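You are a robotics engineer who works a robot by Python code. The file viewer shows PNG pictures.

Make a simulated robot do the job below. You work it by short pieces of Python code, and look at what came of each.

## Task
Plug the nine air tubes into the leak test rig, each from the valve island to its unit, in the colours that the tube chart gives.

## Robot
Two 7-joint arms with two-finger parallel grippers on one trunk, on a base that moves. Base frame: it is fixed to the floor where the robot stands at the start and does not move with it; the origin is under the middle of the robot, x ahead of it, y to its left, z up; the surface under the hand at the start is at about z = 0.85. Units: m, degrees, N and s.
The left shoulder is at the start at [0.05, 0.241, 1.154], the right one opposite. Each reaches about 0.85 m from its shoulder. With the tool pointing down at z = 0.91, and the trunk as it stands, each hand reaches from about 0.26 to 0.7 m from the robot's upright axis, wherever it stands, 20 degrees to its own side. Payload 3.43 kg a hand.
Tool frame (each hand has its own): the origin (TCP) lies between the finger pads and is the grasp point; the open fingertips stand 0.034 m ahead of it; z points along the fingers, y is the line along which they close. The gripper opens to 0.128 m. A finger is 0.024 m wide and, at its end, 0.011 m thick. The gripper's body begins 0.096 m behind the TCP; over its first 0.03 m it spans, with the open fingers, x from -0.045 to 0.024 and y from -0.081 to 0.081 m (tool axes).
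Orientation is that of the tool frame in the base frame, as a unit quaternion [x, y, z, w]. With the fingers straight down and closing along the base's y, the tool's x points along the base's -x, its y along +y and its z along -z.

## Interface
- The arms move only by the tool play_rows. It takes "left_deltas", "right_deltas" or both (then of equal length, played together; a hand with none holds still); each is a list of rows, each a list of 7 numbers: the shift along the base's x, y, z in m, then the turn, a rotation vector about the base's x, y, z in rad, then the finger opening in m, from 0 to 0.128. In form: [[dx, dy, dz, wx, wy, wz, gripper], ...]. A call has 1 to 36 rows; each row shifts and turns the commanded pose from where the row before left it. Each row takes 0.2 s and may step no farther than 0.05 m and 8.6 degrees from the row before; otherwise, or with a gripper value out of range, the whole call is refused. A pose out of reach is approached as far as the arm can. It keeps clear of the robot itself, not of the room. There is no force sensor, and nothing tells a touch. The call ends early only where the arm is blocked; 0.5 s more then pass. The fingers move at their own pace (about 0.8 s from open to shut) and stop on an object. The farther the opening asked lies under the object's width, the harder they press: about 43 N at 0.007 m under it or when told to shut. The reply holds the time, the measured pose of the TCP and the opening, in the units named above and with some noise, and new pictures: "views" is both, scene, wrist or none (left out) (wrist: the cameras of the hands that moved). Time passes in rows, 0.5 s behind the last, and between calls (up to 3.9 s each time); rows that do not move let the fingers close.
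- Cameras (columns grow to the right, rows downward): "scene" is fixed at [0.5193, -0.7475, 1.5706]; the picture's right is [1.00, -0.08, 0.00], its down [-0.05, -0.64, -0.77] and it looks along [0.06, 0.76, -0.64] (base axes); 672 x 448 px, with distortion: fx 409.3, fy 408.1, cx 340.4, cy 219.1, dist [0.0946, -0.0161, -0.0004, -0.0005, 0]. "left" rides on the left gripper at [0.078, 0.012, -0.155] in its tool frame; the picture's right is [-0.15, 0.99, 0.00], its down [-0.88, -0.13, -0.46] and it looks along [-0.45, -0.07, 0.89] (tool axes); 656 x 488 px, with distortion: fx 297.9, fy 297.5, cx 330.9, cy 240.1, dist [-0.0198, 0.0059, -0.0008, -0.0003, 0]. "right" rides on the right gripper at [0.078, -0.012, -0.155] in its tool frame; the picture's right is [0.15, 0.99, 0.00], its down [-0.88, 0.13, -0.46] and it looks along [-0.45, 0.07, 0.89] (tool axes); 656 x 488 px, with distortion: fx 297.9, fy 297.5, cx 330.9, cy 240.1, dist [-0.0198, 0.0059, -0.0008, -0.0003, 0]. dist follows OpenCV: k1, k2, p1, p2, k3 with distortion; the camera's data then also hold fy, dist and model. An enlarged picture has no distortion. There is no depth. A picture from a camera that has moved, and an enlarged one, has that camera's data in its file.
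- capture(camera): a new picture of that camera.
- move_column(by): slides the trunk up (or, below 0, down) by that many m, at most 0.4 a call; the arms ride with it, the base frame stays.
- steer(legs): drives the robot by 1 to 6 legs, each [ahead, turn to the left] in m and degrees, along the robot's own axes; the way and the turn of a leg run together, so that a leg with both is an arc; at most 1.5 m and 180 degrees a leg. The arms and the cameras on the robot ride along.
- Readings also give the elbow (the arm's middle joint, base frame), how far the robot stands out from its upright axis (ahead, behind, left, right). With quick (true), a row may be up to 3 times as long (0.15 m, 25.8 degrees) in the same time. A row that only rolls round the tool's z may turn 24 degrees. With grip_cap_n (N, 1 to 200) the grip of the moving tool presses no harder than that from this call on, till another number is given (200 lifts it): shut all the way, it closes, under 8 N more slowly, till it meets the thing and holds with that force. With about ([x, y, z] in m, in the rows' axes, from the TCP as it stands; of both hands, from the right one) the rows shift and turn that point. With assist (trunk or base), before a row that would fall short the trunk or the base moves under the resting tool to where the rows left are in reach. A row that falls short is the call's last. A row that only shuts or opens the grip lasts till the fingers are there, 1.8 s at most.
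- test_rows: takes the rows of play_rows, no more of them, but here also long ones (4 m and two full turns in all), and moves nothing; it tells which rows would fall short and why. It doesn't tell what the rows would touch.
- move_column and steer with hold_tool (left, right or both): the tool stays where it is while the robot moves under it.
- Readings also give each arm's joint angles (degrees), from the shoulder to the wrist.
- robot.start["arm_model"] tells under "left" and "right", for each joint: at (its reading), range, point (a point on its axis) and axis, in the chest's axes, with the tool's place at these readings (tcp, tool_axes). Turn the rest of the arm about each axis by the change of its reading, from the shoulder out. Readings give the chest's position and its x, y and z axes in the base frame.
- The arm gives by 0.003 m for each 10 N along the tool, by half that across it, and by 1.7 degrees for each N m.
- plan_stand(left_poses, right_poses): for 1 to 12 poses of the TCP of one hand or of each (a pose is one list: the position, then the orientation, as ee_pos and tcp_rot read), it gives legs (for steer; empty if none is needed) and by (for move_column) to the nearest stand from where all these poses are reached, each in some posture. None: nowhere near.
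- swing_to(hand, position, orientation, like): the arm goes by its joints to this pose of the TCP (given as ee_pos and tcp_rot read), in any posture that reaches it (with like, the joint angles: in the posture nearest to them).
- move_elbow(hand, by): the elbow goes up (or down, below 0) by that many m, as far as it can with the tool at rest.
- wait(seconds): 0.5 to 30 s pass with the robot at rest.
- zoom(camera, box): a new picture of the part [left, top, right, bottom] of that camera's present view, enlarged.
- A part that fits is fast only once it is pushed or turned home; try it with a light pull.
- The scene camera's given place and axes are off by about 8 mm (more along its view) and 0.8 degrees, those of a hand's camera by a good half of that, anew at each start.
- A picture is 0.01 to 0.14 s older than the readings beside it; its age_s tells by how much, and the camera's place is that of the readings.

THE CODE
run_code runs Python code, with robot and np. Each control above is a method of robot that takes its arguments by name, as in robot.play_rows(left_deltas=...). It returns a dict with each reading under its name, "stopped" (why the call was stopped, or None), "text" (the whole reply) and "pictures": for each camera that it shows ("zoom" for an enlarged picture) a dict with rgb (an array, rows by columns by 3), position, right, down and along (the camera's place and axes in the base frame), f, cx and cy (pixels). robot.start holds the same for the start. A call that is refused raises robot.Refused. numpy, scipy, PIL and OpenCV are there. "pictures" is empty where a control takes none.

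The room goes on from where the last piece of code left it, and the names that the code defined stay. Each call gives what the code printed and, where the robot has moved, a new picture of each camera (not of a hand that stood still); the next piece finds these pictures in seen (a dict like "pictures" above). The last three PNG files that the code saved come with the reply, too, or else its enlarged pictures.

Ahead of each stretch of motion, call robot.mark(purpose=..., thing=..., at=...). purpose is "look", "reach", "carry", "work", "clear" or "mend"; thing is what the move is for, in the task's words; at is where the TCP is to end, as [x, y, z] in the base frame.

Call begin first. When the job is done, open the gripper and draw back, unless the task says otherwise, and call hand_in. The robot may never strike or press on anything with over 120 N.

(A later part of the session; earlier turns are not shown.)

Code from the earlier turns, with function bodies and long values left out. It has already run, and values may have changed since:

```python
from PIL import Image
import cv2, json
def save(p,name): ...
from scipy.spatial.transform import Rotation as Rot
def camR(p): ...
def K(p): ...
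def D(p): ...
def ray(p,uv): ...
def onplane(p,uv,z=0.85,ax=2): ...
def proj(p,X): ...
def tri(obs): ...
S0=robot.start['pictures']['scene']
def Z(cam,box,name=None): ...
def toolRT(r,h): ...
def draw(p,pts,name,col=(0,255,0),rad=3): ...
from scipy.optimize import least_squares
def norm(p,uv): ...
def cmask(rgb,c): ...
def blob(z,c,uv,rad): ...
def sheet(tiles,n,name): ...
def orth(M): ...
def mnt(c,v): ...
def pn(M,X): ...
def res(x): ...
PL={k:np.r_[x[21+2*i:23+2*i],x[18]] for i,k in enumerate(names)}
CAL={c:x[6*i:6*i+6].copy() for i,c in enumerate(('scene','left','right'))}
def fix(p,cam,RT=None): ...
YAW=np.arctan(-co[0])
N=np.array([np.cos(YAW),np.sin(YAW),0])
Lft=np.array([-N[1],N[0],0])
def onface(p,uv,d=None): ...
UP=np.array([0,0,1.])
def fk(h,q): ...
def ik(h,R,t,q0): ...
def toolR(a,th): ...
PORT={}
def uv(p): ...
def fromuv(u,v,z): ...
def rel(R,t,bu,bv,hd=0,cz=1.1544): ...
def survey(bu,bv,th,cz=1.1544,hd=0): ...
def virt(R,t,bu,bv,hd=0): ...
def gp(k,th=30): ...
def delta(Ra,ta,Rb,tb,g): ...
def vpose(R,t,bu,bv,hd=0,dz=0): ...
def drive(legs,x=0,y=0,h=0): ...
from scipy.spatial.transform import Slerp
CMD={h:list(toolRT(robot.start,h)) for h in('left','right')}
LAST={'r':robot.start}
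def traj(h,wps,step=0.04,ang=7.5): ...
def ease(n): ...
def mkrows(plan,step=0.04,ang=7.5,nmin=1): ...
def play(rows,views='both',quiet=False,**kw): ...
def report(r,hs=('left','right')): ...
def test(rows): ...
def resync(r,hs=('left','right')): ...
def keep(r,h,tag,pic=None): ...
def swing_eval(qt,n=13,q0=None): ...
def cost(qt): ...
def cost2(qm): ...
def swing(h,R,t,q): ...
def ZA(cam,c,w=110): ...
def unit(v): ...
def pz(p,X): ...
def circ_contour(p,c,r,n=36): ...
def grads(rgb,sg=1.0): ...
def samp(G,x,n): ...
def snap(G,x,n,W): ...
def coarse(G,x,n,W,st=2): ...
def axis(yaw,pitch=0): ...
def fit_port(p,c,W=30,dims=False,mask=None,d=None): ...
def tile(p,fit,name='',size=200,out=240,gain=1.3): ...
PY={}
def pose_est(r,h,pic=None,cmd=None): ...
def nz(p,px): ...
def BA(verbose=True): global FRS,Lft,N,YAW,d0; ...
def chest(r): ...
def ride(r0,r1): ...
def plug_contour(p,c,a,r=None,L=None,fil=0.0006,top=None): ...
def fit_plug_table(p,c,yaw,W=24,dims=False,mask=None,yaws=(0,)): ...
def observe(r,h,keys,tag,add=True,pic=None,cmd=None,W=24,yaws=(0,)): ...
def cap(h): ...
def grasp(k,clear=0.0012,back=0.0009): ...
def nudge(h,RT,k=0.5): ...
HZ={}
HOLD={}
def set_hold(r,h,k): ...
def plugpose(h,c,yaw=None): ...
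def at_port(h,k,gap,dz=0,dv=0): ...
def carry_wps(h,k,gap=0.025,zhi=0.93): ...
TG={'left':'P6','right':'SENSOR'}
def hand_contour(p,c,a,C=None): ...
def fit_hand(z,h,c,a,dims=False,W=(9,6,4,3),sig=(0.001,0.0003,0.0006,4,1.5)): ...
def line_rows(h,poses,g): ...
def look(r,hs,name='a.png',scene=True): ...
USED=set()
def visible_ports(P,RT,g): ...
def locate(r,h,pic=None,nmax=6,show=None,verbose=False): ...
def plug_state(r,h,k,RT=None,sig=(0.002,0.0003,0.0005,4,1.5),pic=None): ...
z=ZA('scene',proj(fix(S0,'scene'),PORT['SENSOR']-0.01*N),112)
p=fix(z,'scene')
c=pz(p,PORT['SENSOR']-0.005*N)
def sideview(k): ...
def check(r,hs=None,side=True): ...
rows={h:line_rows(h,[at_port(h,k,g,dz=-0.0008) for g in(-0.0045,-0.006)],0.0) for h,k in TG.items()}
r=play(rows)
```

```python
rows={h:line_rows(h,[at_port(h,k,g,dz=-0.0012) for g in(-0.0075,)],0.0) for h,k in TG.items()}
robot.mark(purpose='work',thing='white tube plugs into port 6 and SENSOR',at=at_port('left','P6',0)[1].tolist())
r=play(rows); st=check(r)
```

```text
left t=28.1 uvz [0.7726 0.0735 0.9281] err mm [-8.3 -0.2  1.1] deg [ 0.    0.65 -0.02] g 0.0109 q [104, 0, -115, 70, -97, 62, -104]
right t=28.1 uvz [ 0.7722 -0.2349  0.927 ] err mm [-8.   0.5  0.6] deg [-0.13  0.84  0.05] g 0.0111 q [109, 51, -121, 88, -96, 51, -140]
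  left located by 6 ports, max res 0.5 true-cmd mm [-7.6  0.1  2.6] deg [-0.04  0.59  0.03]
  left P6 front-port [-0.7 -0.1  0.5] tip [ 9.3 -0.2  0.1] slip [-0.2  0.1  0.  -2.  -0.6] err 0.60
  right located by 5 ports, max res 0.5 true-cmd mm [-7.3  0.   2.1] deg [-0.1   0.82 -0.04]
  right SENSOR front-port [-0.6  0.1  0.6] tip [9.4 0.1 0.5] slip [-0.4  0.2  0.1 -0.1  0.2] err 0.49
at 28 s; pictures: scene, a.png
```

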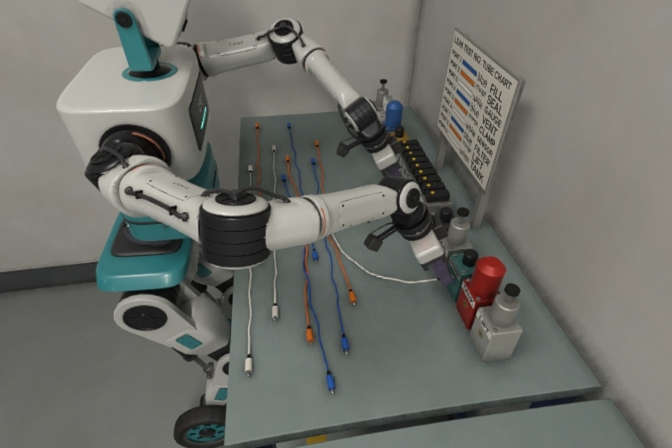

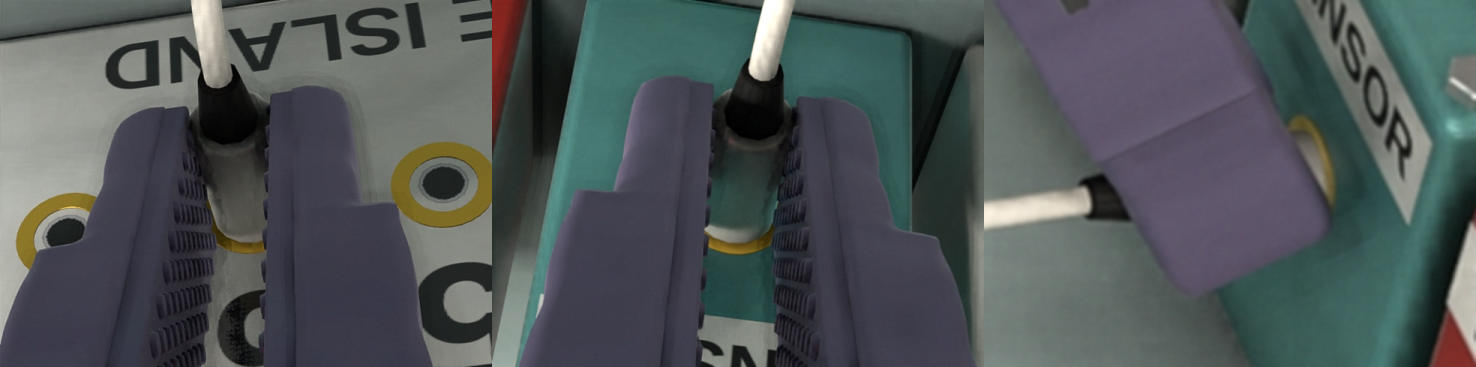

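```python
rows={h:line_rows(h,[at_port(h,k,g,dz=0.0003) for g in(-0.003,0.001,0.003)],0.0) for h,k in TG.items()}
robot.mark(purpose='work',thing='light pull on the white tube plugs',at=at_port('left','P6',0.003)[1].tolist())
r=play(rows); st=check(r)
```

```text
left t=29.1 uvz [0.7715 0.0735 0.9283] err mm [ 1.1 -0.2 -0.2] deg [-0.13 -0.3  -0.3 ] g 0.0109 q [104, 1, -116, 73, -99, 61, -101]
right t=29.1 uvz [ 0.7717 -0.235   0.9264] err mm [ 2.   0.4 -1.5] deg [-0.06 -0.24 -0.05] g 0.0111 q [109, 52, -121, 91, -98, 51, -138]
  left located by 6 ports, max res 0.4 true-cmd mm [2.3 0.4 0.4] deg [-0.2  -0.37 -0.22]
  left P6 front-port [-0.6  0.3  0.7] tip [9.4 0.3 0.5] slip [-0.1  0.1  0.1 -1.2  0.1] err 0.42
  right located by 5 ports, max res 0.5 true-cmd mm [ 2.7 -0.  -0. ] deg [-0.   -0.24  0.02]
  right SENSOR front-port [-0.6  0.   0.6] tip [9.4 0.  0.6] slip [-0.4  0.1  0.   0.1  0. ] err 0.43
at 29 s; pictures: scene, a.png
```

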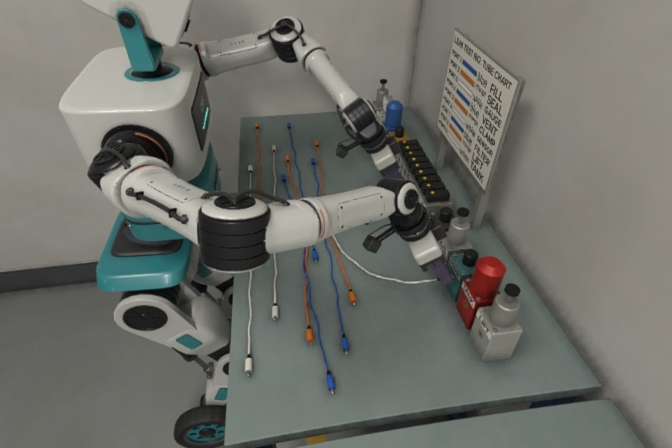

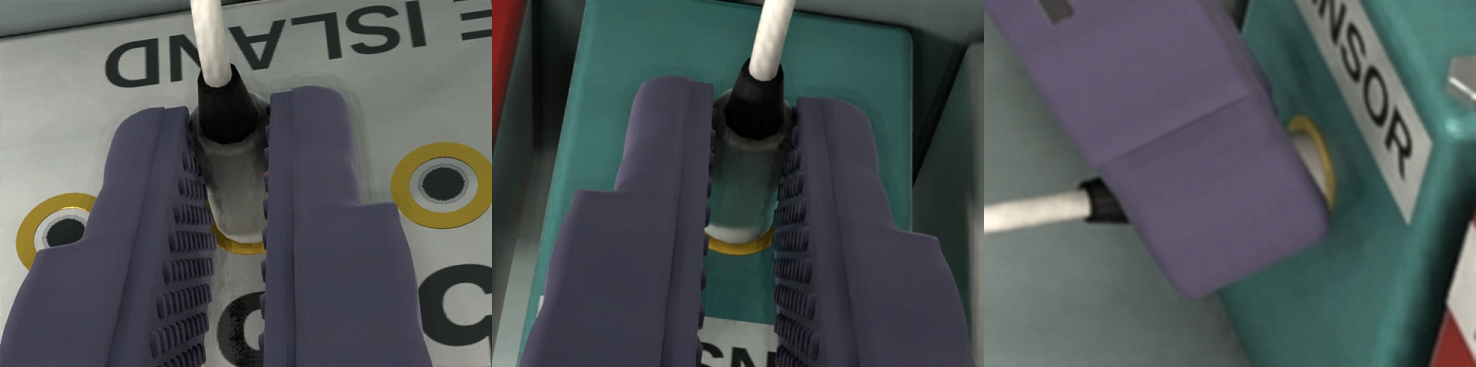

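```python
def release_rows(hs):
    rows={}
    for h in hs:
        R,t=at_port(h,TG[h],0.0006,dz=0.0005); rows[h]=line_rows(h,[(R,t)],0.0)+[[0,0,0,0,0,0,0.019]]
    return rows
def away_wps(h,d=0.045):
    R,t=CMD[h]; return [(R,t-0.02*R[:,2],0.019),(R,t-d*R[:,2]-0.005*N,0.022)]
def reach_wps(h,k,hi=0.025,g=0.03,zc=0.07):
    R1,t1=grasp(k); R0,t0=CMD[h]; t0=t0-0.045*R0[:,2]; SL=Slerp([0,1],Rot.from_matrix(np.array([R0,R1]))); out=[]
    for s,sr in((0.3,0.25),(0.85,0.9)):
        t=t0+(t1-t0)*s; t[2]=t1[2]+zc+(0.02 if s<0.5 else 0); out.append((SL(sr).as_matrix(),t,g))
    out.append((R1,t1+hi*UP,g)); return out
robot.mark(purpose='clear',thing='white tube plugs',at=(CMD['left'][1]-0.045*CMD['left'][0][:,2]).tolist())
r=play(release_rows(TG),views='none'); USED|={'P6','SENSOR'}
NX={'left':'O3a','right':'O3b'}
rows=mkrows({h:away_wps(h)+reach_wps(h,k) for h,k in NX.items()},step=0.035,ang=7); print(len(rows['left']))
if test(rows):
    robot.mark(purpose='reach',thing='orange tube, both plugs',at=grasp('O3a')[1].tolist())
    r=play(rows)
    oL,t1=observe(r,'left',['O3a'],'x',add=False,cmd=CMD['left'],W=36); oR,t2=observe(r,'right',['O3b'],'x',add=False,cmd=CMD['right'],W=36)
    sheet(t1+t2,2,'a.png'); z=Z('scene',[380,150,520,310],'b.png')
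```

```text
left t=29.9 uvz [0.7729 0.0751 0.929 ] err mm [0.1 1.4 0.3] deg [-0.13 -0.3  -0.3 ] g 0.0191 q [104, 1, -116, 73, -99, 61, -102]
right t=29.9 uvz [ 0.7723 -0.2362  0.9269] err mm [ 0.2 -0.8 -1.2] deg [-0.06 -0.24 -0.05] g 0.0192 q [109, 52, -121, 90, -98, 50, -138]
17
left t=33.7 uvz [0.5884 0.4237 0.9131] err mm [-0.9 -1.2  1.5] deg [ 0.1  -0.12 -0.14] g 0.0301 q [115, 42, -128, 112, -93, 91, -25]
right t=33.7 uvz [ 0.5894 -0.2055  0.9108] err mm [ 0.   0.8 -0.8] deg [-0.09 -0.23 -0.19] g 0.0293 q [112, 39, -124, 109, -94, 93, -25]
  left O3a d_uvz mm [ 0.3 -1.7  0. ] err 0.23 yaw 94.2 (0.1) r 6.45 L 23.6 good 0.98
  right O3b d_uvz mm [-1.2  0.5  0. ] err 0.26 yaw -84.4 (1.5) r 6.42 L 24.0 good 0.96
at 34 s; pictures: scene, right, left, a.png, b.png
```

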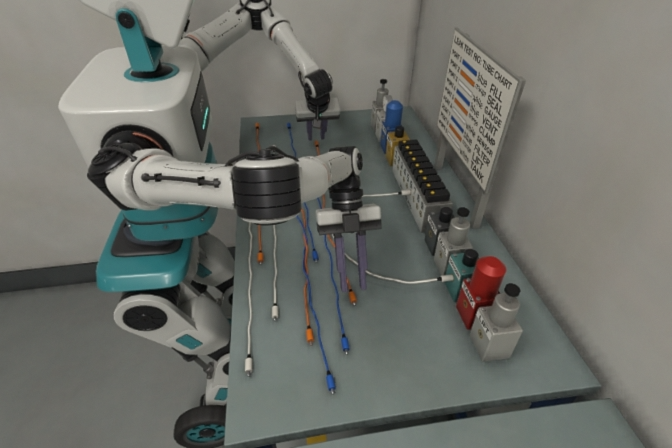

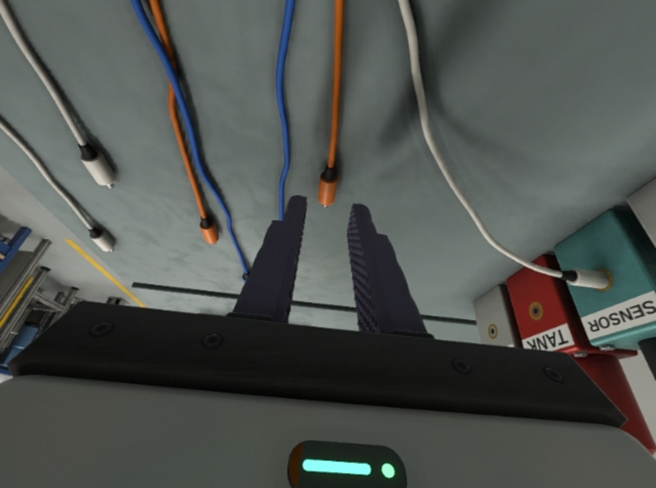

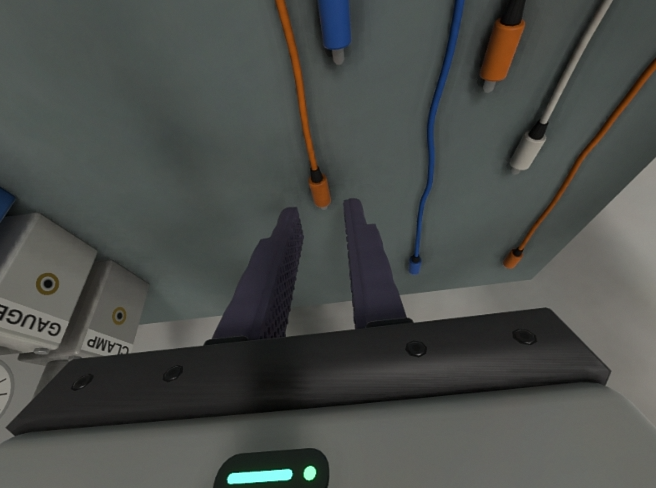

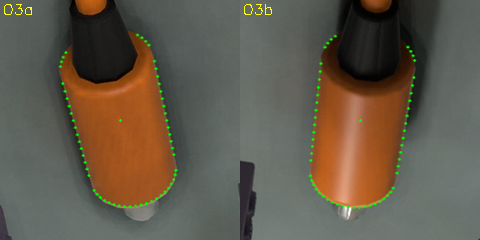

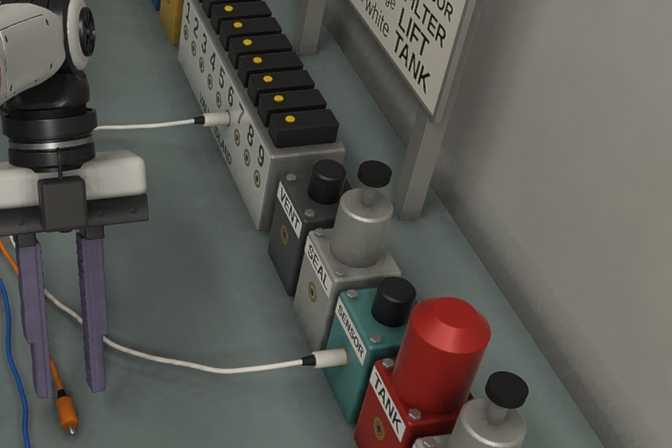

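```python
def pregrasp_update(r,NX,W=36,yaws=(0,),pics=None):
    tiles=[]
    for h,k in NX.items():
        pic=pics[h] if pics else r['pictures'][h]
        RT=locate(r,h,pic); nudge(h,RT,0.8); P=fix(pic,h,RT); z=ZA(h,proj(P,PL[k])); p=fix(z,h,RT)
        f=fit_plug_table(p,PL[k],PY[k],W,yaws=yaws); print(' ',h,k,'moved mm',(uv(f['c']-PL[k])*1000).round(1),'yaw %.1f (%.1f) r %.2f L %.1f good %.2f'%(np.degrees(f['yaw']),np.degrees(f['yaw']-PY[k]),f['r']*1e3,f['L']*1e3,f['good']))
        f['ok']=f['good']>0.8; tiles.append(tile(p,f,k,240))
        if f['ok']: PL[k]=f['c']; PY[k]=f['yaw']
        else: print('  POOR FIT')
        OK[h]=f['ok']
    sheet(tiles,2,'a.png')
OK={}
def pick(NX,thing,g=0.026):
    Gs={h:grasp(k) for h,k in NX.items()}
    rows=mkrows({h:[(*Gs[h],g)] for h in NX},step=0.012)
    for h in rows: rows[h]+=[[0,0,0,0,0,0,g],[0,0,0,0,0,0,0.0]]
    robot.mark(purpose='reach',thing=thing,at=next(iter(Gs.values()))[1].tolist())
    r=play(rows); tiles=[]
    for h,k in NX.items():
        RT=locate(r,h); R,t=RT; c=R.T@(PL[k]-t); c[1]=0; a=R.T@axis(PY[k]); a[1]=0; a=unit(a)
        P=fix(r['pictures'][h],h,RT); z=ZA(h,proj(P,t+R@c)); f=fit_hand(z,h,c,a,sig=(0.001,0.0004,0.0005,0.7,0.6))
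        print(' ',h,'plug in tool',(c*1000).round(1),'fit',f['d'].round(2),round(f['err'],2)); tiles.append(tile(f['p'],f,h,340,340,1.8))
        a2=f['a'].copy(); a2[1]=0; HOLD[h]=dict(k=k,c=f['c'],a=unit(a2),c0=c,a0=a)
    sheet(tiles,2,'a.png'); return r
pregrasp_update(r,NX)
if all(OK.values()): r=pick(NX,'orange tube, both plugs')
z=Z('scene',[270,140,430,320],'b.png')
```

```text
left located by 1 ports, max res 0.1 true-cmd mm [-1.  -0.2  0.6] deg [ 0.1  -0.08 -0.07]
  left O3a moved mm [-0.3 -1.6  0. ] yaw 94.1 (0.1) r 6.45 L 23.6 good 1.00
  right located by 0 ports, max res 0.0 true-cmd mm [1.  0.5 0.2] deg [-0.17 -0.2  -0.14]
  right O3b moved mm [-0.8  0.5  0. ] yaw -84.5 (1.5) r 6.43 L 24.0 good 0.95
left t=35.8 uvz [0.5896 0.4233 0.8873] err mm [ 0.7 -0.   0.7] deg [ 0.19  0.1  -0.05] g 0.0111 q [109, 42, -126, 110, -97, 91, -24]
right t=35.8 uvz [ 0.5876 -0.2062  0.8864] err mm [-0.5 -0.4 -0.2] deg [ 0.22  0.38 -0.07] g 0.011 q [109, 39, -126, 110, -96, 90, -25]
  left located by 0 ports, max res 0.0 true-cmd mm [0.  0.7 1. ] deg [ 0.18  0.07 -0.08]
  left plug in tool [ 0.8  0.  35.6] fit [ 0.9   0.76 -0.06  0.25 -0.21] 0.41
  right located by 0 ports, max res 0.0 true-cmd mm [-0.2 -0.5  0.7] deg [0.19 0.35 0.02]
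  right plug in tool [ 0.2  0.  35.3] fit [-0.05  0.47 -0.17  0.65  0.18] 0.51
at 36 s; pictures: scene, right, left, a.png, b.png
```

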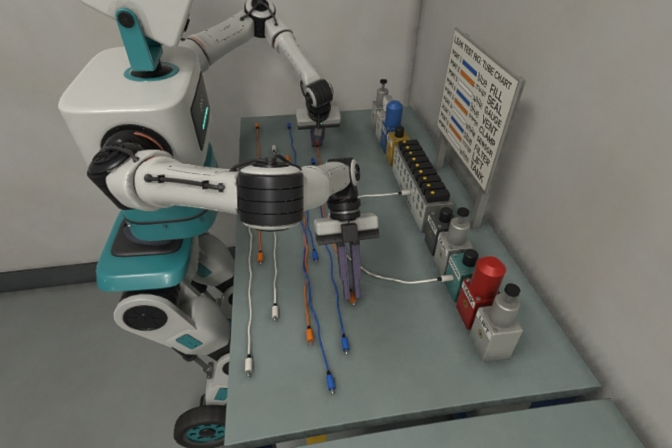

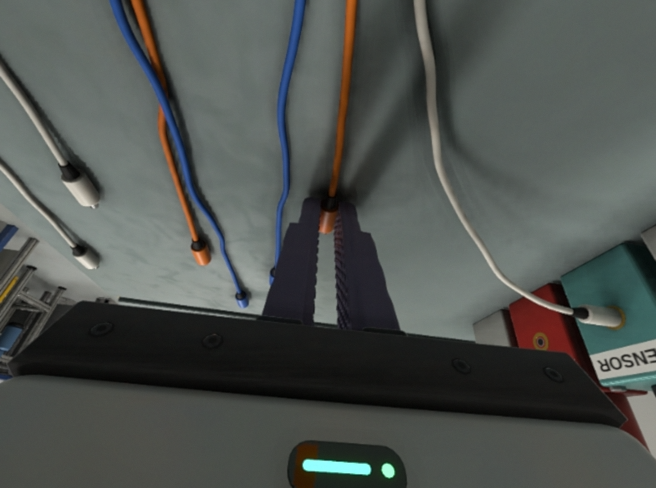

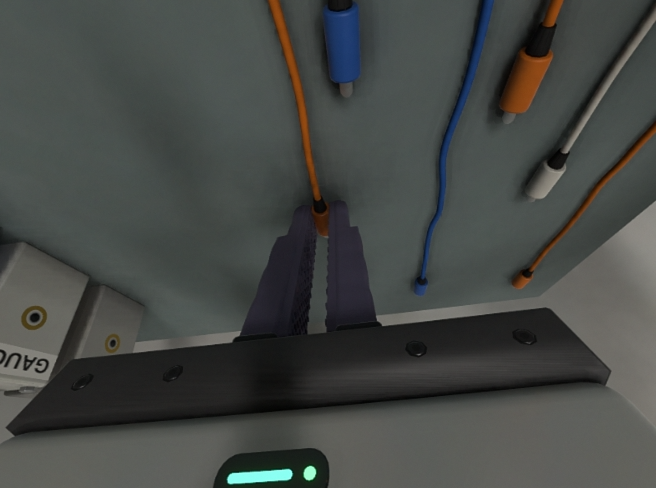

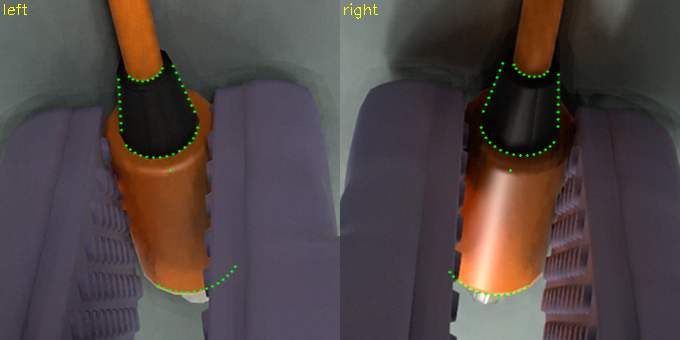

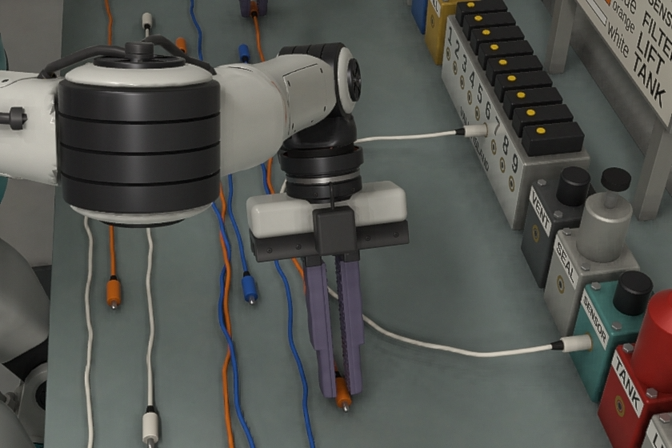

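```python
def carry_wps(h,k,gap=0.016,zhi=0.955):
    H=HOLD[h]; c0=CMD[h][1]+CMD[h][0]@H['c']; y0=PY[H['k']]; c1=PORT[k]-(0.012+gap)*N; out=[]; a,b=uv(c0),uv(c1)
    for sv,su,sy,z,du in((0.08,0.03,0.08,0.895,0),(0.55,0.6,0.6,zhi,-0.01),(0.98,1,0.99,0.93,-0.016)):
        c=fromuv(a[0]+(b[0]-a[0])*su+du,a[1]+(b[1]-a[1])*sv,z); out.append((*plugpose(h,c,y0+(YAW-y0)*sy),0.0))
    out.append((*at_port(h,k,gap,dz=0.0004),0.0)); return out
def align(r,hs=None):
    tiles=[]
    for h in hs or TG:
        RT=locate(r,h); nudge(h,RT,1.0)
        f=plug_state(r,h,TG[h],RT,sig=(0.0005,0.0003,0.0004,2.0,0.8)); HOLD[h]['c']=f['c']; a=f['a'].copy(); a[1]=0; HOLD[h]['a']=unit(a)
        im=tile(f['p'],f,h+' '+TG[h],460,400,2.0); tiles.append(im)
    sheet(tiles,len(tiles),'a.png')
TG={'left':'CLAMP','right':'P5'}
rows=mkrows({h:carry_wps(h,k) for h,k in TG.items()},step=0.028,ang=6); print(len(rows['left']))
if test(rows):
    robot.mark(purpose='carry',thing='orange tube to CLAMP and port 5',at=at_port('right','P5',0.016)[1].tolist())
    r=play(rows); align(r)
```

```text
18
left t=40.0 uvz [0.7556 0.5303 0.9283] err mm [-0.9 -0.3 -0.6] deg [ 0.49 -0.2   0.45] g 0.0111 q [111, 66, -122, 90, -96, 50, -152]
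right t=40.0 uvz [0.7564 0.105  0.9275] err mm [-1.   0.  -1.4] deg [-0.25 -0.1  -0.22] g 0.0109 q [102, 6, -111, 79, -103, 65, -102]
  left located by 3 ports, max res 0.2 true-cmd mm [-0.2  1.1  0.1] deg [ 0.45 -0.21  0.29]
  left CLAMP front-port [-16.4   1.3   0.8] tip [-6.4  1.3  0.9] slip [-0.3  0.1 -0.1  0.3 -0.4] err 0.46
  right located by 6 ports, max res 0.8 true-cmd mm [-0.9 -1.  -0.5] deg [-0.18 -0.06 -0.21]
  right P5 front-port [-17.1  -1.   -0.2] tip [-7.1 -0.9 -0.2] slip [-0.2  0.1  0.1 -0.3  0.5] err 0.51
at 40 s; pictures: scene, right, left, a.png
```

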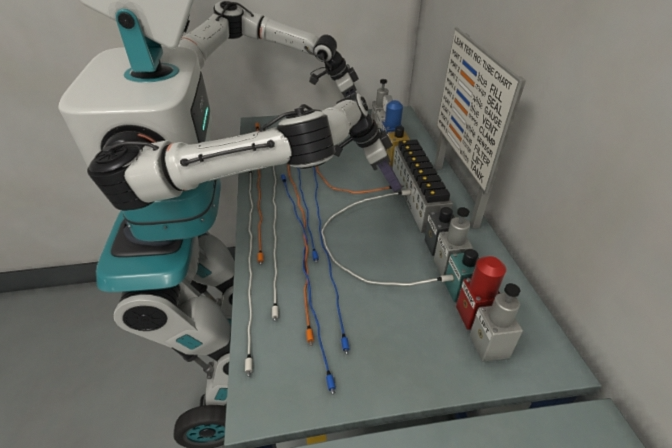

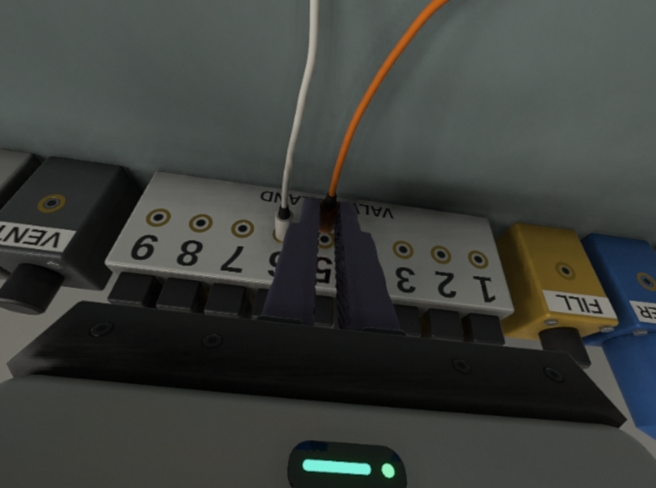

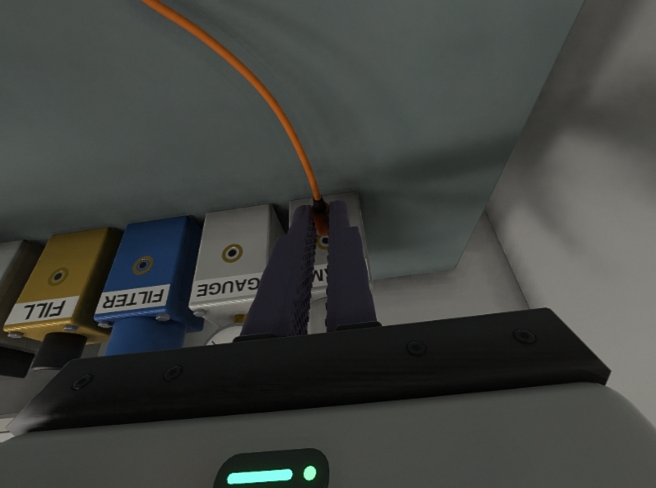

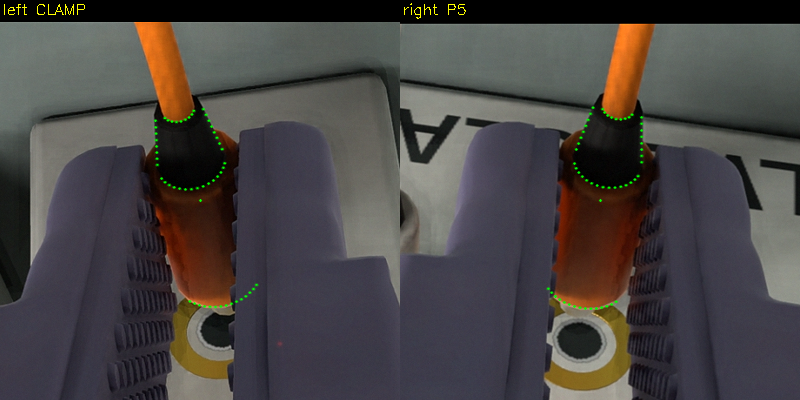

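```python
def dzs(g): return float(np.interp(g,[-0.008,0.0,0.010],[-0.0014,-0.0004,0.0004]))
def insert(thing,hs=None,press=-0.0075):
    hs=hs or list(TG); at=at_port(hs[0],TG[hs[0]],0)[1].tolist()
    robot.mark(purpose='work',thing=thing,at=at)
    r=play({h:line_rows(h,[at_port(h,TG[h],g,dz=dzs(g)) for g in(0.013,0.010,0.007,0.004)],0.0) for h in hs},quiet=True)
    st=check(r,hs,side=False)
    if r['stopped'] or any(st[h]['front'][0]<-8.0 or abs(st[h]['d'][3])>5 or abs(st[h]['d'][0])>1.5 for h in hs): print('NOT ENTERED'); return r,False
    r=play({h:line_rows(h,[at_port(h,TG[h],g,dz=dzs(g)) for g in(0.001,-0.002,-0.005,press)],0.0) for h in hs},quiet=True)
    st=check(r,hs,side=False)
    if r['stopped'] or any(st[h]['front'][0]<-1.3 for h in hs): print('NOT HOME'); return r,False
    home={h:st[h]['front'][0] for h in hs}
    robot.mark(purpose='work',thing='light pull: '+thing,at=at)
    r=play({h:line_rows(h,[at_port(h,TG[h],g,dz=0.0003) for g in(-0.002,0.002,0.0032)],0.0) for h in hs},quiet=True)
    st=check(r,hs); ok=all(st[h]['front'][0]>home[h]-0.5 for h in hs); print('HOLDS' if ok else 'CAME LOOSE'); return r,ok
r,ok=insert('orange tube plugs into CLAMP and port 5')
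```

```text
left located by 3 ports, max res 0.1 true-cmd mm [-1.9 -0.5 -0.1] deg [-0.05  0.35 -0.13]
  left CLAMP front-port [-6.3 -0.6 -0.1] tip [ 3.7 -0.7 -0.2] slip [-0.2  0.2  0.1  0.  -0.4] err 0.52
  right located by 6 ports, max res 0.9 true-cmd mm [-2.4  0.2  0.8] deg [-0.23  0.5   0.14]
  right P5 front-port [-6.9 -0.   0.3] tip [3.1 0.  0.1] slip [-0.2  0.2 -0.2 -1.   0. ] err 0.56
  left located by 3 ports, max res 0.2 true-cmd mm [-6.3 -0.2  1.3] deg [-0.26  0.93 -0.23]
  left CLAMP front-port [ 0.4 -0.4 -0.2] tip [10.4 -0.5 -0.3] slip [-0.3  0.2  0.1  0.4 -0.3] err 0.49
  right located by 6 ports, max res 0.8 true-cmd mm [-7.1  0.2  2.1] deg [-0.16  0.82  0.1 ]
  right P5 front-port [-0.2  0.3  0.3] tip [9.8 0.4 0.1] slip [-0.1  0.2 -0.1 -0.7  0.5] err 0.69
  left located by 3 ports, max res 0.2 true-cmd mm [ 4.2 -0.3 -1. ] deg [-0.19  0.03 -0.33]
  left CLAMP front-port [ 0.6 -0.6 -0.4] tip [10.6 -0.8 -0.4] slip [-0.3  0.2  0.1  0.3 -0.6] err 0.54
  right located by 6 ports, max res 0.8 true-cmd mm [ 3.1  0.  -0. ] deg [ 0.12 -0.13  0.13]
  right P5 front-port [-0.1  0.1  0.3] tip [9.9 0.2 0.2] slip [-0.1  0.2 -0.1 -0.7  0.2] err 0.74
HOLDS
at 43 s; pictures: scene, right, left, a.png
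```

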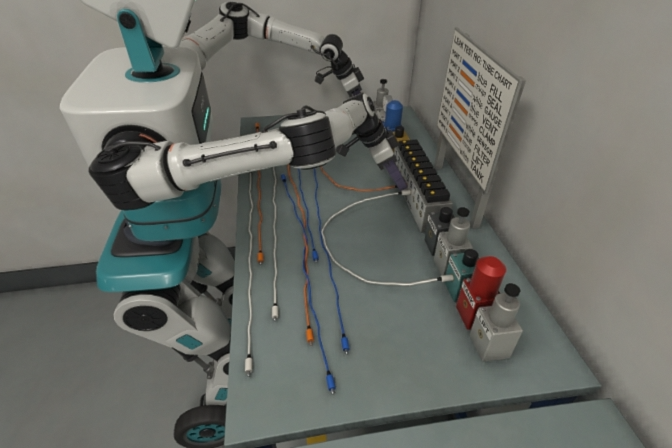

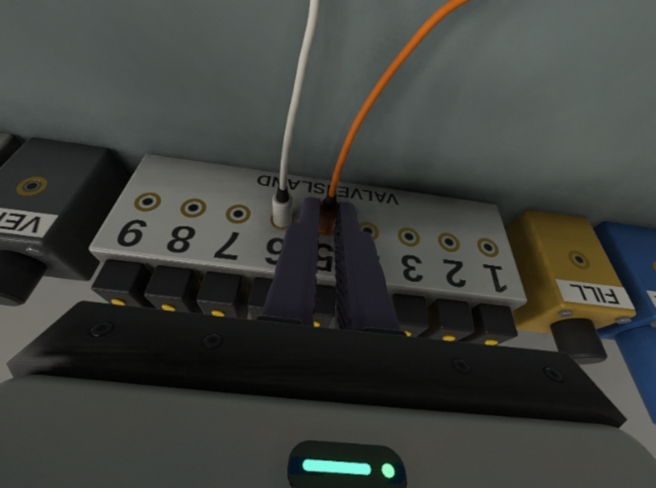

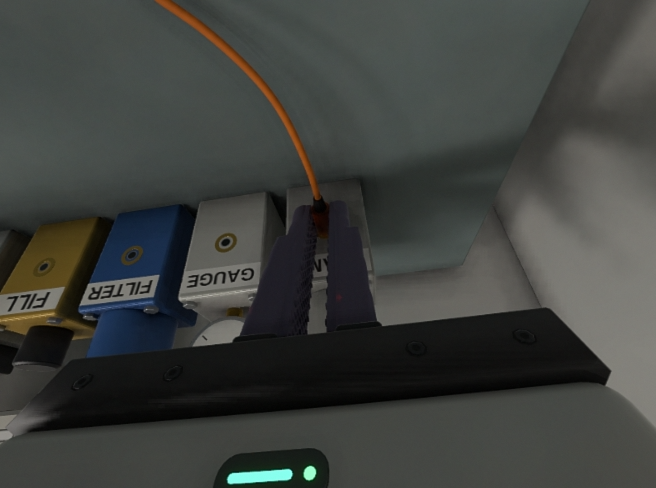

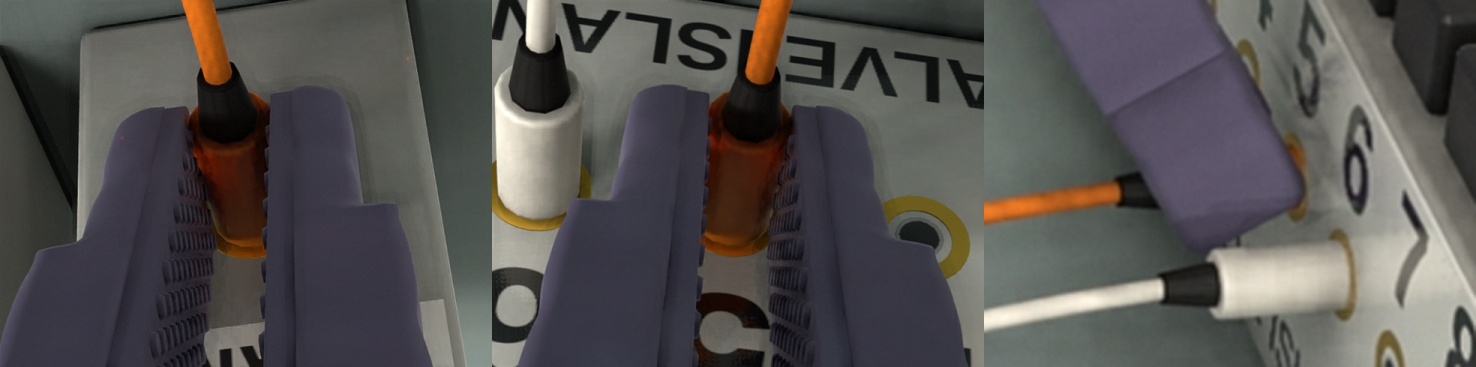

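```python
def release(thing,hs=None):
    hs=hs or list(TG); rows={}; r=LAST['r']
    for h in hs:
        f=plug_state(r,h,TG[h],pic=cap(h)); fr=np.clip(f['front'],-1.2,1.2)/1000
        R,t=at_port(h,TG[h],-fr[0],dz=fr[2],dv=fr[1]); rows[h]=line_rows(h,[(R,t)],0.0)+[[0,0,0,0,0,0,0.019]]
    robot.mark(purpose='clear',thing=thing,at=(CMD[hs[0]][1]-0.045*CMD[hs[0]][0][:,2]).tolist())
    r=play(rows,views='none')
    for h in hs: USED.add(TG[h])
    return r
def go_next(NX,thing,g=0.03,**kw):
    rows=mkrows({h:away_wps(h)+reach_wps(h,k,g=g,**kw) for h,k in NX.items()},step=0.035,ang=7); print(len(next(iter(rows.values()))),'rows')
    if test(rows):
        robot.mark(purpose='reach',thing=thing,at=grasp(next(iter(NX.values())))[1].tolist())
        r=play(rows); pregrasp_update(r,NX,W=48,yaws=(-8,0,8)); return r
    print('NOT RUN')
r=release('orange tube plugs')
NX={'left':'B3a','right':'B3b'}; r=go_next(NX,'blue tube, both plugs')
```

```text
left located by 3 ports, max res 0.2 true-cmd mm [ 4.2 -0.3 -1. ] deg [-0.19  0.03 -0.33]
  left CLAMP front-port [ 0.6 -0.7 -0.5] tip [10.6 -0.9 -0.4] slip [-0.3  0.2  0.1  0.2 -0.7] err 0.48
  right located by 6 ports, max res 0.8 true-cmd mm [ 3.1  0.  -0. ] deg [ 0.12 -0.13  0.13]
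  right P5 front-port [-0.1  0.1  0.3] tip [9.9 0.2 0.2] slip [-0.1  0.2 -0.1 -0.6  0.3] err 0.67
left t=44.6 uvz [0.7743 0.5292 0.9277] err mm [ 0.9 -0.8 -0.3] deg [-0.13 -0.13 -0.31] g 0.0189 q [109, 63, -121, 85, -92, 50, -155]
right t=44.6 uvz [0.7736 0.1053 0.9296] err mm [0.2 0.3 0.9] deg [0.12 0.1  0.11] g 0.0188 q [102, 5, -110, 75, -103, 64, -105]
18 rows
left t=48.7 uvz [0.5638 0.3151 0.9115] err mm [-1.1 -0.3 -0.1] deg [ 0.19 -0.49 -0.42] g 0.03 q [107, 27, -116, 112, -88, 97, -10]
right t=48.7 uvz [ 0.5546 -0.3151  0.9118] err mm [0.  0.7 0.2] deg [ 0.   -0.11  0.29] g 0.03 q [115, 61, -127, 116, -104, 95, -36]
  left located by 0 ports, max res 0.0 true-cmd mm [-0.4 -0.2  0.3] deg [ 0.15 -0.48 -0.41]
  left B3a moved mm [-0.8  0.3  0. ] yaw 92.8 (-0.1) r 6.43 L 23.5 good 0.98
  right located by 0 ports, max res 0.0 true-cmd mm [0.6 0.2 0.7] deg [ 0.04 -0.11  0.27]
  right B3b moved mm [-0.4 -1.1  0. ] yaw -87.5 (0.1) r 6.44 L 24.0 good 0.96
at 49 s; pictures: scene, right, left, a.png
```

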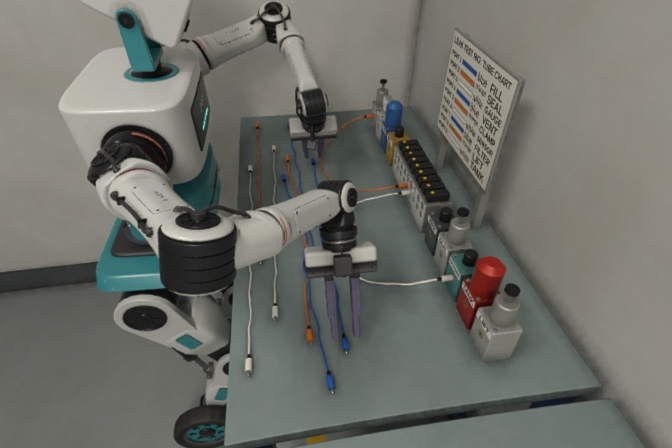

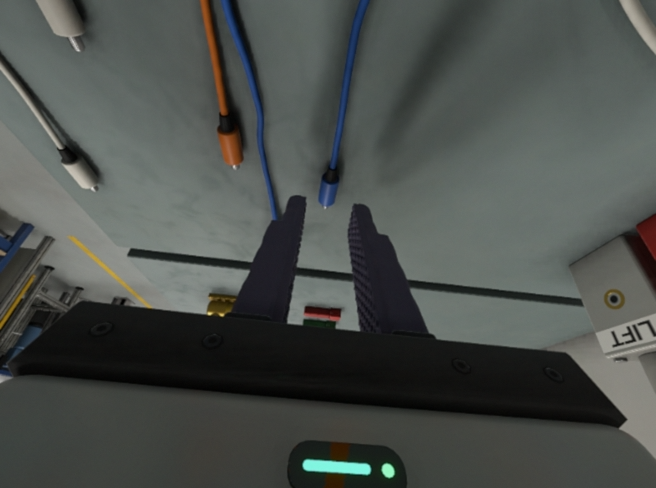

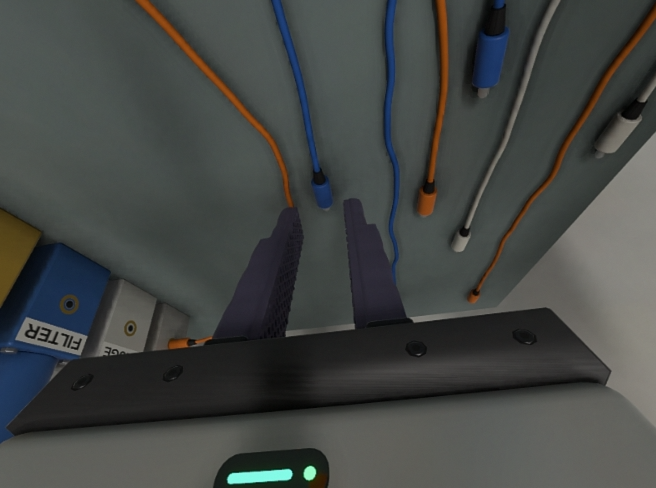

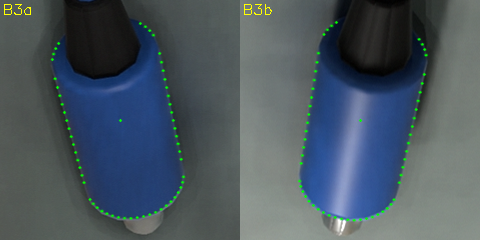

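```python
P=fix(r['pictures']['left'],'left',CMD['left']); print([(uv(onplane(P,u,0.852)-PL['B3a'])*1000).round(0) for u in[(278,150),(285,175),(290,200)]])
def pick(NX,thing,g=0.022):
    Gs={h:grasp(k) for h,k in NX.items()}; gs=g if isinstance(g,dict) else {h:g for h in NX}
    rows=mkrows({h:[(*Gs[h],gs[h])] for h in NX},step=0.010)
    for h in rows:
        for a in rows[h]: a[6]=gs[h]
        rows[h]+=[[0,0,0,0,0,0,gs[h]],[0,0,0,0,0,0,0.0]]
    robot.mark(purpose='reach',thing=thing,at=next(iter(Gs.values()))[1].tolist())
    r=play(rows); tiles=[]
    for h,k in NX.items():
        RT=pose_est(r,h,cmd=CMD[h]); R,t=RT; c=R.T@(PL[k]-t); c[1]=0; a=R.T@axis(PY[k]); a[1]=0; a=unit(a)
        P=fix(r['pictures'][h],h,RT); z=ZA(h,proj(P,t+R@c)); f=fit_hand(z,h,c,a,sig=(0.001,0.0004,0.0005,0.7,0.6))
        print(' ',h,'plug in tool',(c*1000).round(1),'fit',f['d'].round(2),round(f['err'],2)); tiles.append(tile(f['p'],f,h,340,340,1.8))
        a2=f['a'].copy(); a2[1]=0; HOLD[h]=dict(k=k,c=f['c'],a=unit(a2),c0=c,a0=a); OK[h]=0.0095<r[h+'_gripper_width']<0.0125 and np.abs(f['d'][:3]).max()<2.5 and f['err']<1.2
    sheet(tiles,2,'a.png'); return r
if all(OK.values()): r=pick(NX,'blue tube, both plugs',{'left':0.019,'right':0.024})
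```

```text
[array([ 21., -40.,  -5.]), array([ 23., -18.,  -5.]), array([27.,  8., -5.])]
left t=50.6 uvz [0.5653 0.3159 0.887 ] err mm [1.1 0.2 0.4] deg [-0.32  0.06  0.05] g 0.0114 q [104, 27, -118, 110, -91, 95, -10]
right t=50.6 uvz [ 0.5527 -0.3167  0.8863] err mm [-1.5  0.2 -0.3] deg [ 0.16 -0.08 -0.28] g 0.0112 q [109, 61, -126, 116, -108, 93, -35]
  left plug in tool [-0.1  0.  35.4] fit [-0.46  0.09 -0.01  0.16 -0.35] 0.24
  right plug in tool [-0.4  0.  35.1] fit [-0.49 -0.03 -0.37 -1.59  0.24] 0.63
at 51 s; pictures: scene, right, left, a.png
```

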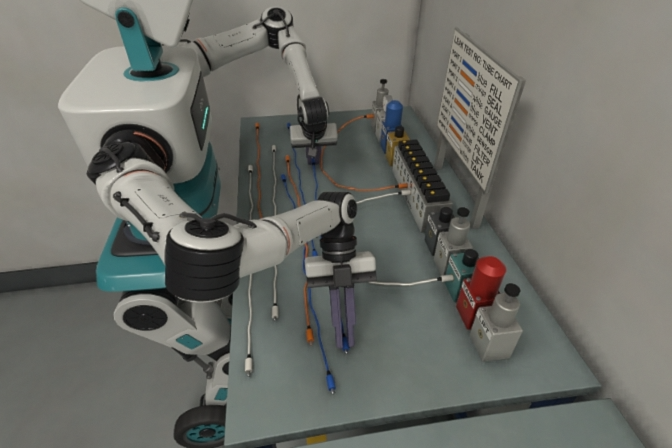

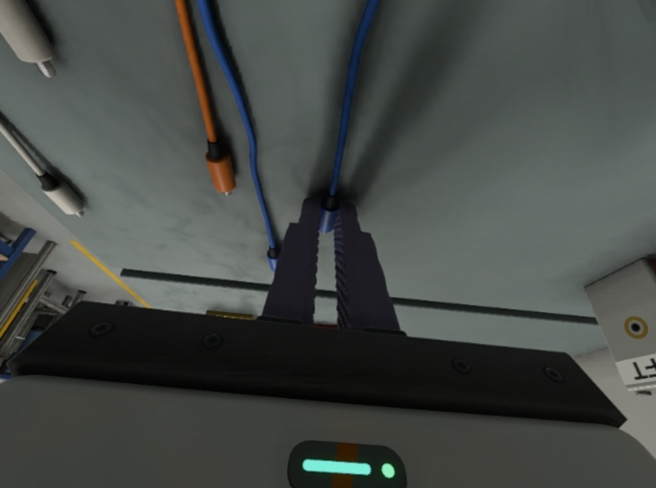

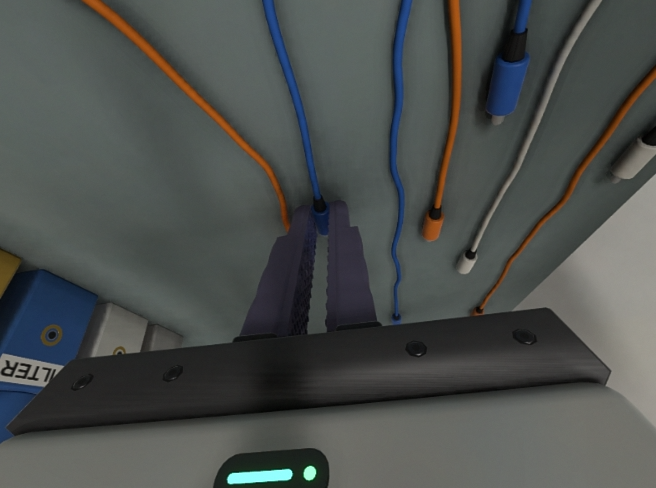

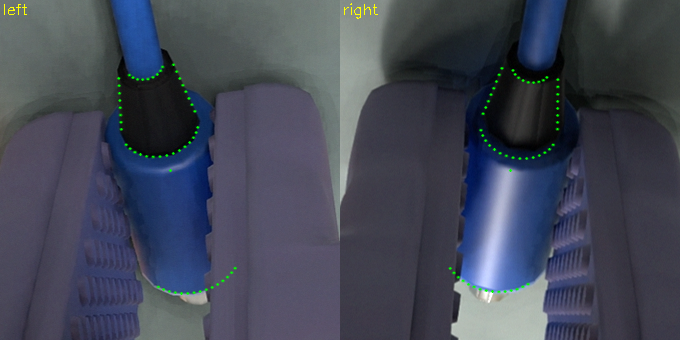

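```python
def align(r,hs=None):
    tiles=[]
    for h in hs or TG:
        RT=locate(r,h); nudge(h,RT,1.0); H=HOLD[h]; H['a']=H['a0']
        f=plug_state(r,h,TG[h],RT,sig=(0.0005,0.0003,0.0004,2.0,0.8))
        a=f['a'].copy(); a[1]=0; a=unit(a)
        if abs(f['d'][3])>2.5: H['a']=a; print('  pitch changed')
        H['c']=f['c']+0.014*(f['a']-H['a'])*np.array([1,0.3,1])
        OK[h]=f['err']<1.0 and np.abs(f['d'][:3]).max()<1.5 and abs(f['d'][3])<5
        tiles.append(tile(f['p'],f,h+' '+TG[h],460,400,2.2))
    sheet(tiles,len(tiles),'c.png')
def carry(thing,**kw):
    for h in TG: HOLD[h]['a']=HOLD[h]['a0']
    rows=mkrows({h:carry_wps(h,k,**kw) for h,k in TG.items()},step=0.028,ang=6); print(len(next(iter(rows.values()))),'rows')
    if test(rows):
        h=next(iter(TG)); robot.mark(purpose='carry',thing=thing,at=at_port(h,TG[h],0.016)[1].tolist())
        r=play(rows); align(r); return r
    print('NOT RUN')
TG={'left':'FILTER','right':'P7'}
r=carry('blue tube to FILTER and port 7',zhi=0.965)
```

```text
19 rows
left t=54.9 uvz [0.7586 0.3799 0.928 ] err mm [ 1.4 -0.3 -1. ] deg [0.18 0.27 0.26] g 0.0111 q [106, 51, -116, 99, -107, 57, -124]
right t=54.9 uvz [0.7558 0.0433 0.9297] err mm [-1.3  0.3  0.8] deg [ 0.07 -0.    0.22] g 0.0112 q [101, 17, -109, 88, -108, 65, -103]
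  left located by 6 ports, max res 0.3 true-cmd mm [1.6 0.6 0.1] deg [0.27 0.21 0.39]
  left FILTER front-port [-14.7   0.9   0.6] tip [-4.7  0.9  0.7] slip [-0.2  0.1 -0.   0.4 -0.4] err 0.48
  right located by 6 ports, max res 0.3 true-cmd mm [-0.4  1.   0.1] deg [0.01 0.02 0.17]
  right P7 front-port [-17.3   1.3   0.8] tip [-7.3  1.3  0.9] slip [-0.9 -0.   0.3  0.9 -0.1] err 0.57
at 55 s; pictures: scene, right, left, c.png
```

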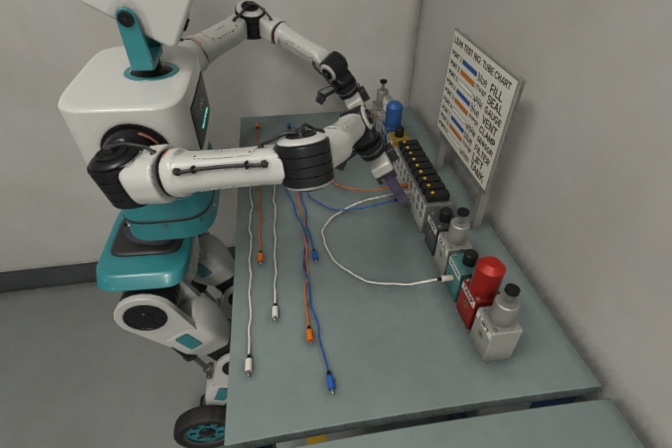

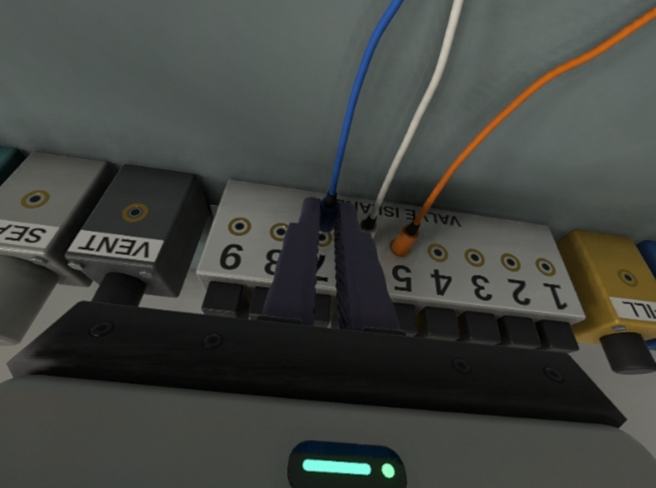

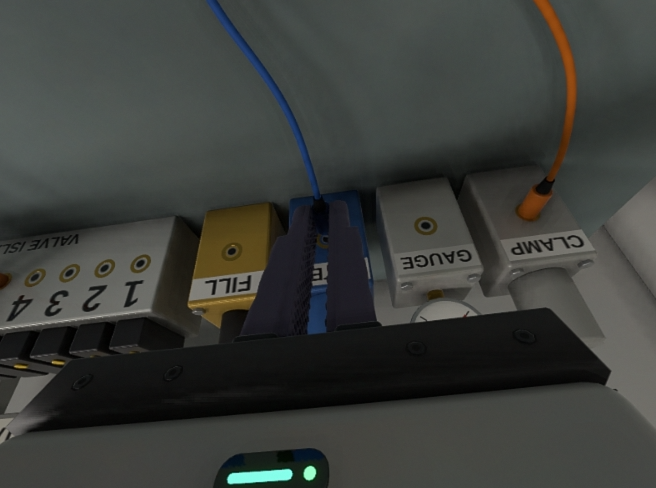

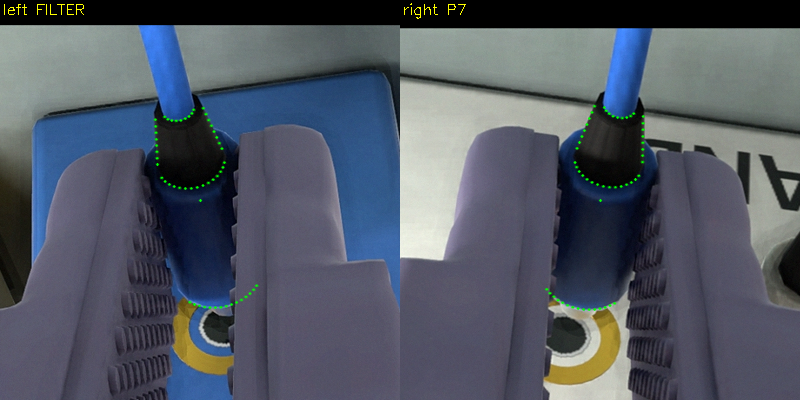

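```python
print({h:(HOLD[h]['c']*1000).round(1) for h in HOLD},OK)
if all(OK.values()): r,ok=insert('blue tube plugs into FILTER and port 7')
```

```text
{'left': array([ 0.3, -0.1, 34.7]), 'right': array([ 0.8, -0.1, 34.3])} {'left': np.True_, 'right': np.True_}
  left located by 6 ports, max res 0.3 true-cmd mm [-2.6 -0.   0.7] deg [-0.24  0.49 -0.2 ]
  left FILTER front-port [-7.2 -0.2  0.6] tip [ 2.8 -0.3  0.6] slip [-0.4  0.1  0.1  0.4 -0.4] err 0.53
  right located by 6 ports, max res 0.3 true-cmd mm [-1.6  0.1 -0.1] deg [0.1  0.42 0.15]
  right P7 front-port [-6.2  0.2 -0.4] tip [ 3.8  0.2 -0.5] slip [-0.4  0.1 -0.  -0.4  0.1] err 0.28
  left located by 5 ports, max res 0.3 true-cmd mm [-7.4 -0.   1.8] deg [-0.31  0.61 -0.17]
  left FILTER front-port [-0.6 -0.1  0.5] tip [ 9.4 -0.1  0.5] slip [-0.4  0.1  0.2  0.6 -0.1] err 0.29
  right located by 6 ports, max res 0.3 true-cmd mm [-5.9  0.2  1.3] deg [-0.04  0.82  0.13]
  right P7 front-port [ 0.7  0.2 -0.2] tip [10.7  0.2 -0.4] slip [-0.5  0.2 -0.   0.  -0. ] err 0.45
  left located by 5 ports, max res 0.4 true-cmd mm [ 2.8  0.1 -0.3] deg [-0.31 -0.27 -0.25]
  left FILTER front-port [-0.6 -0.1  0.5] tip [ 9.4 -0.2  0.7] slip [-0.4  0.1  0.2  0.8 -0.2] err 0.44
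  right located by 6 ports, max res 0.5 true-cmd mm [ 4.3  0.3 -0.8] deg [-0.04 -0.12 -0.14]
  right P7 front-port [ 0.7  0.2 -0.2] tip [10.7  0.2 -0.2] slip [-0.4  0.2 -0.   0.2 -0.1] err 0.48
HOLDS
at 58 s; pictures: scene, right, left, a.png
```

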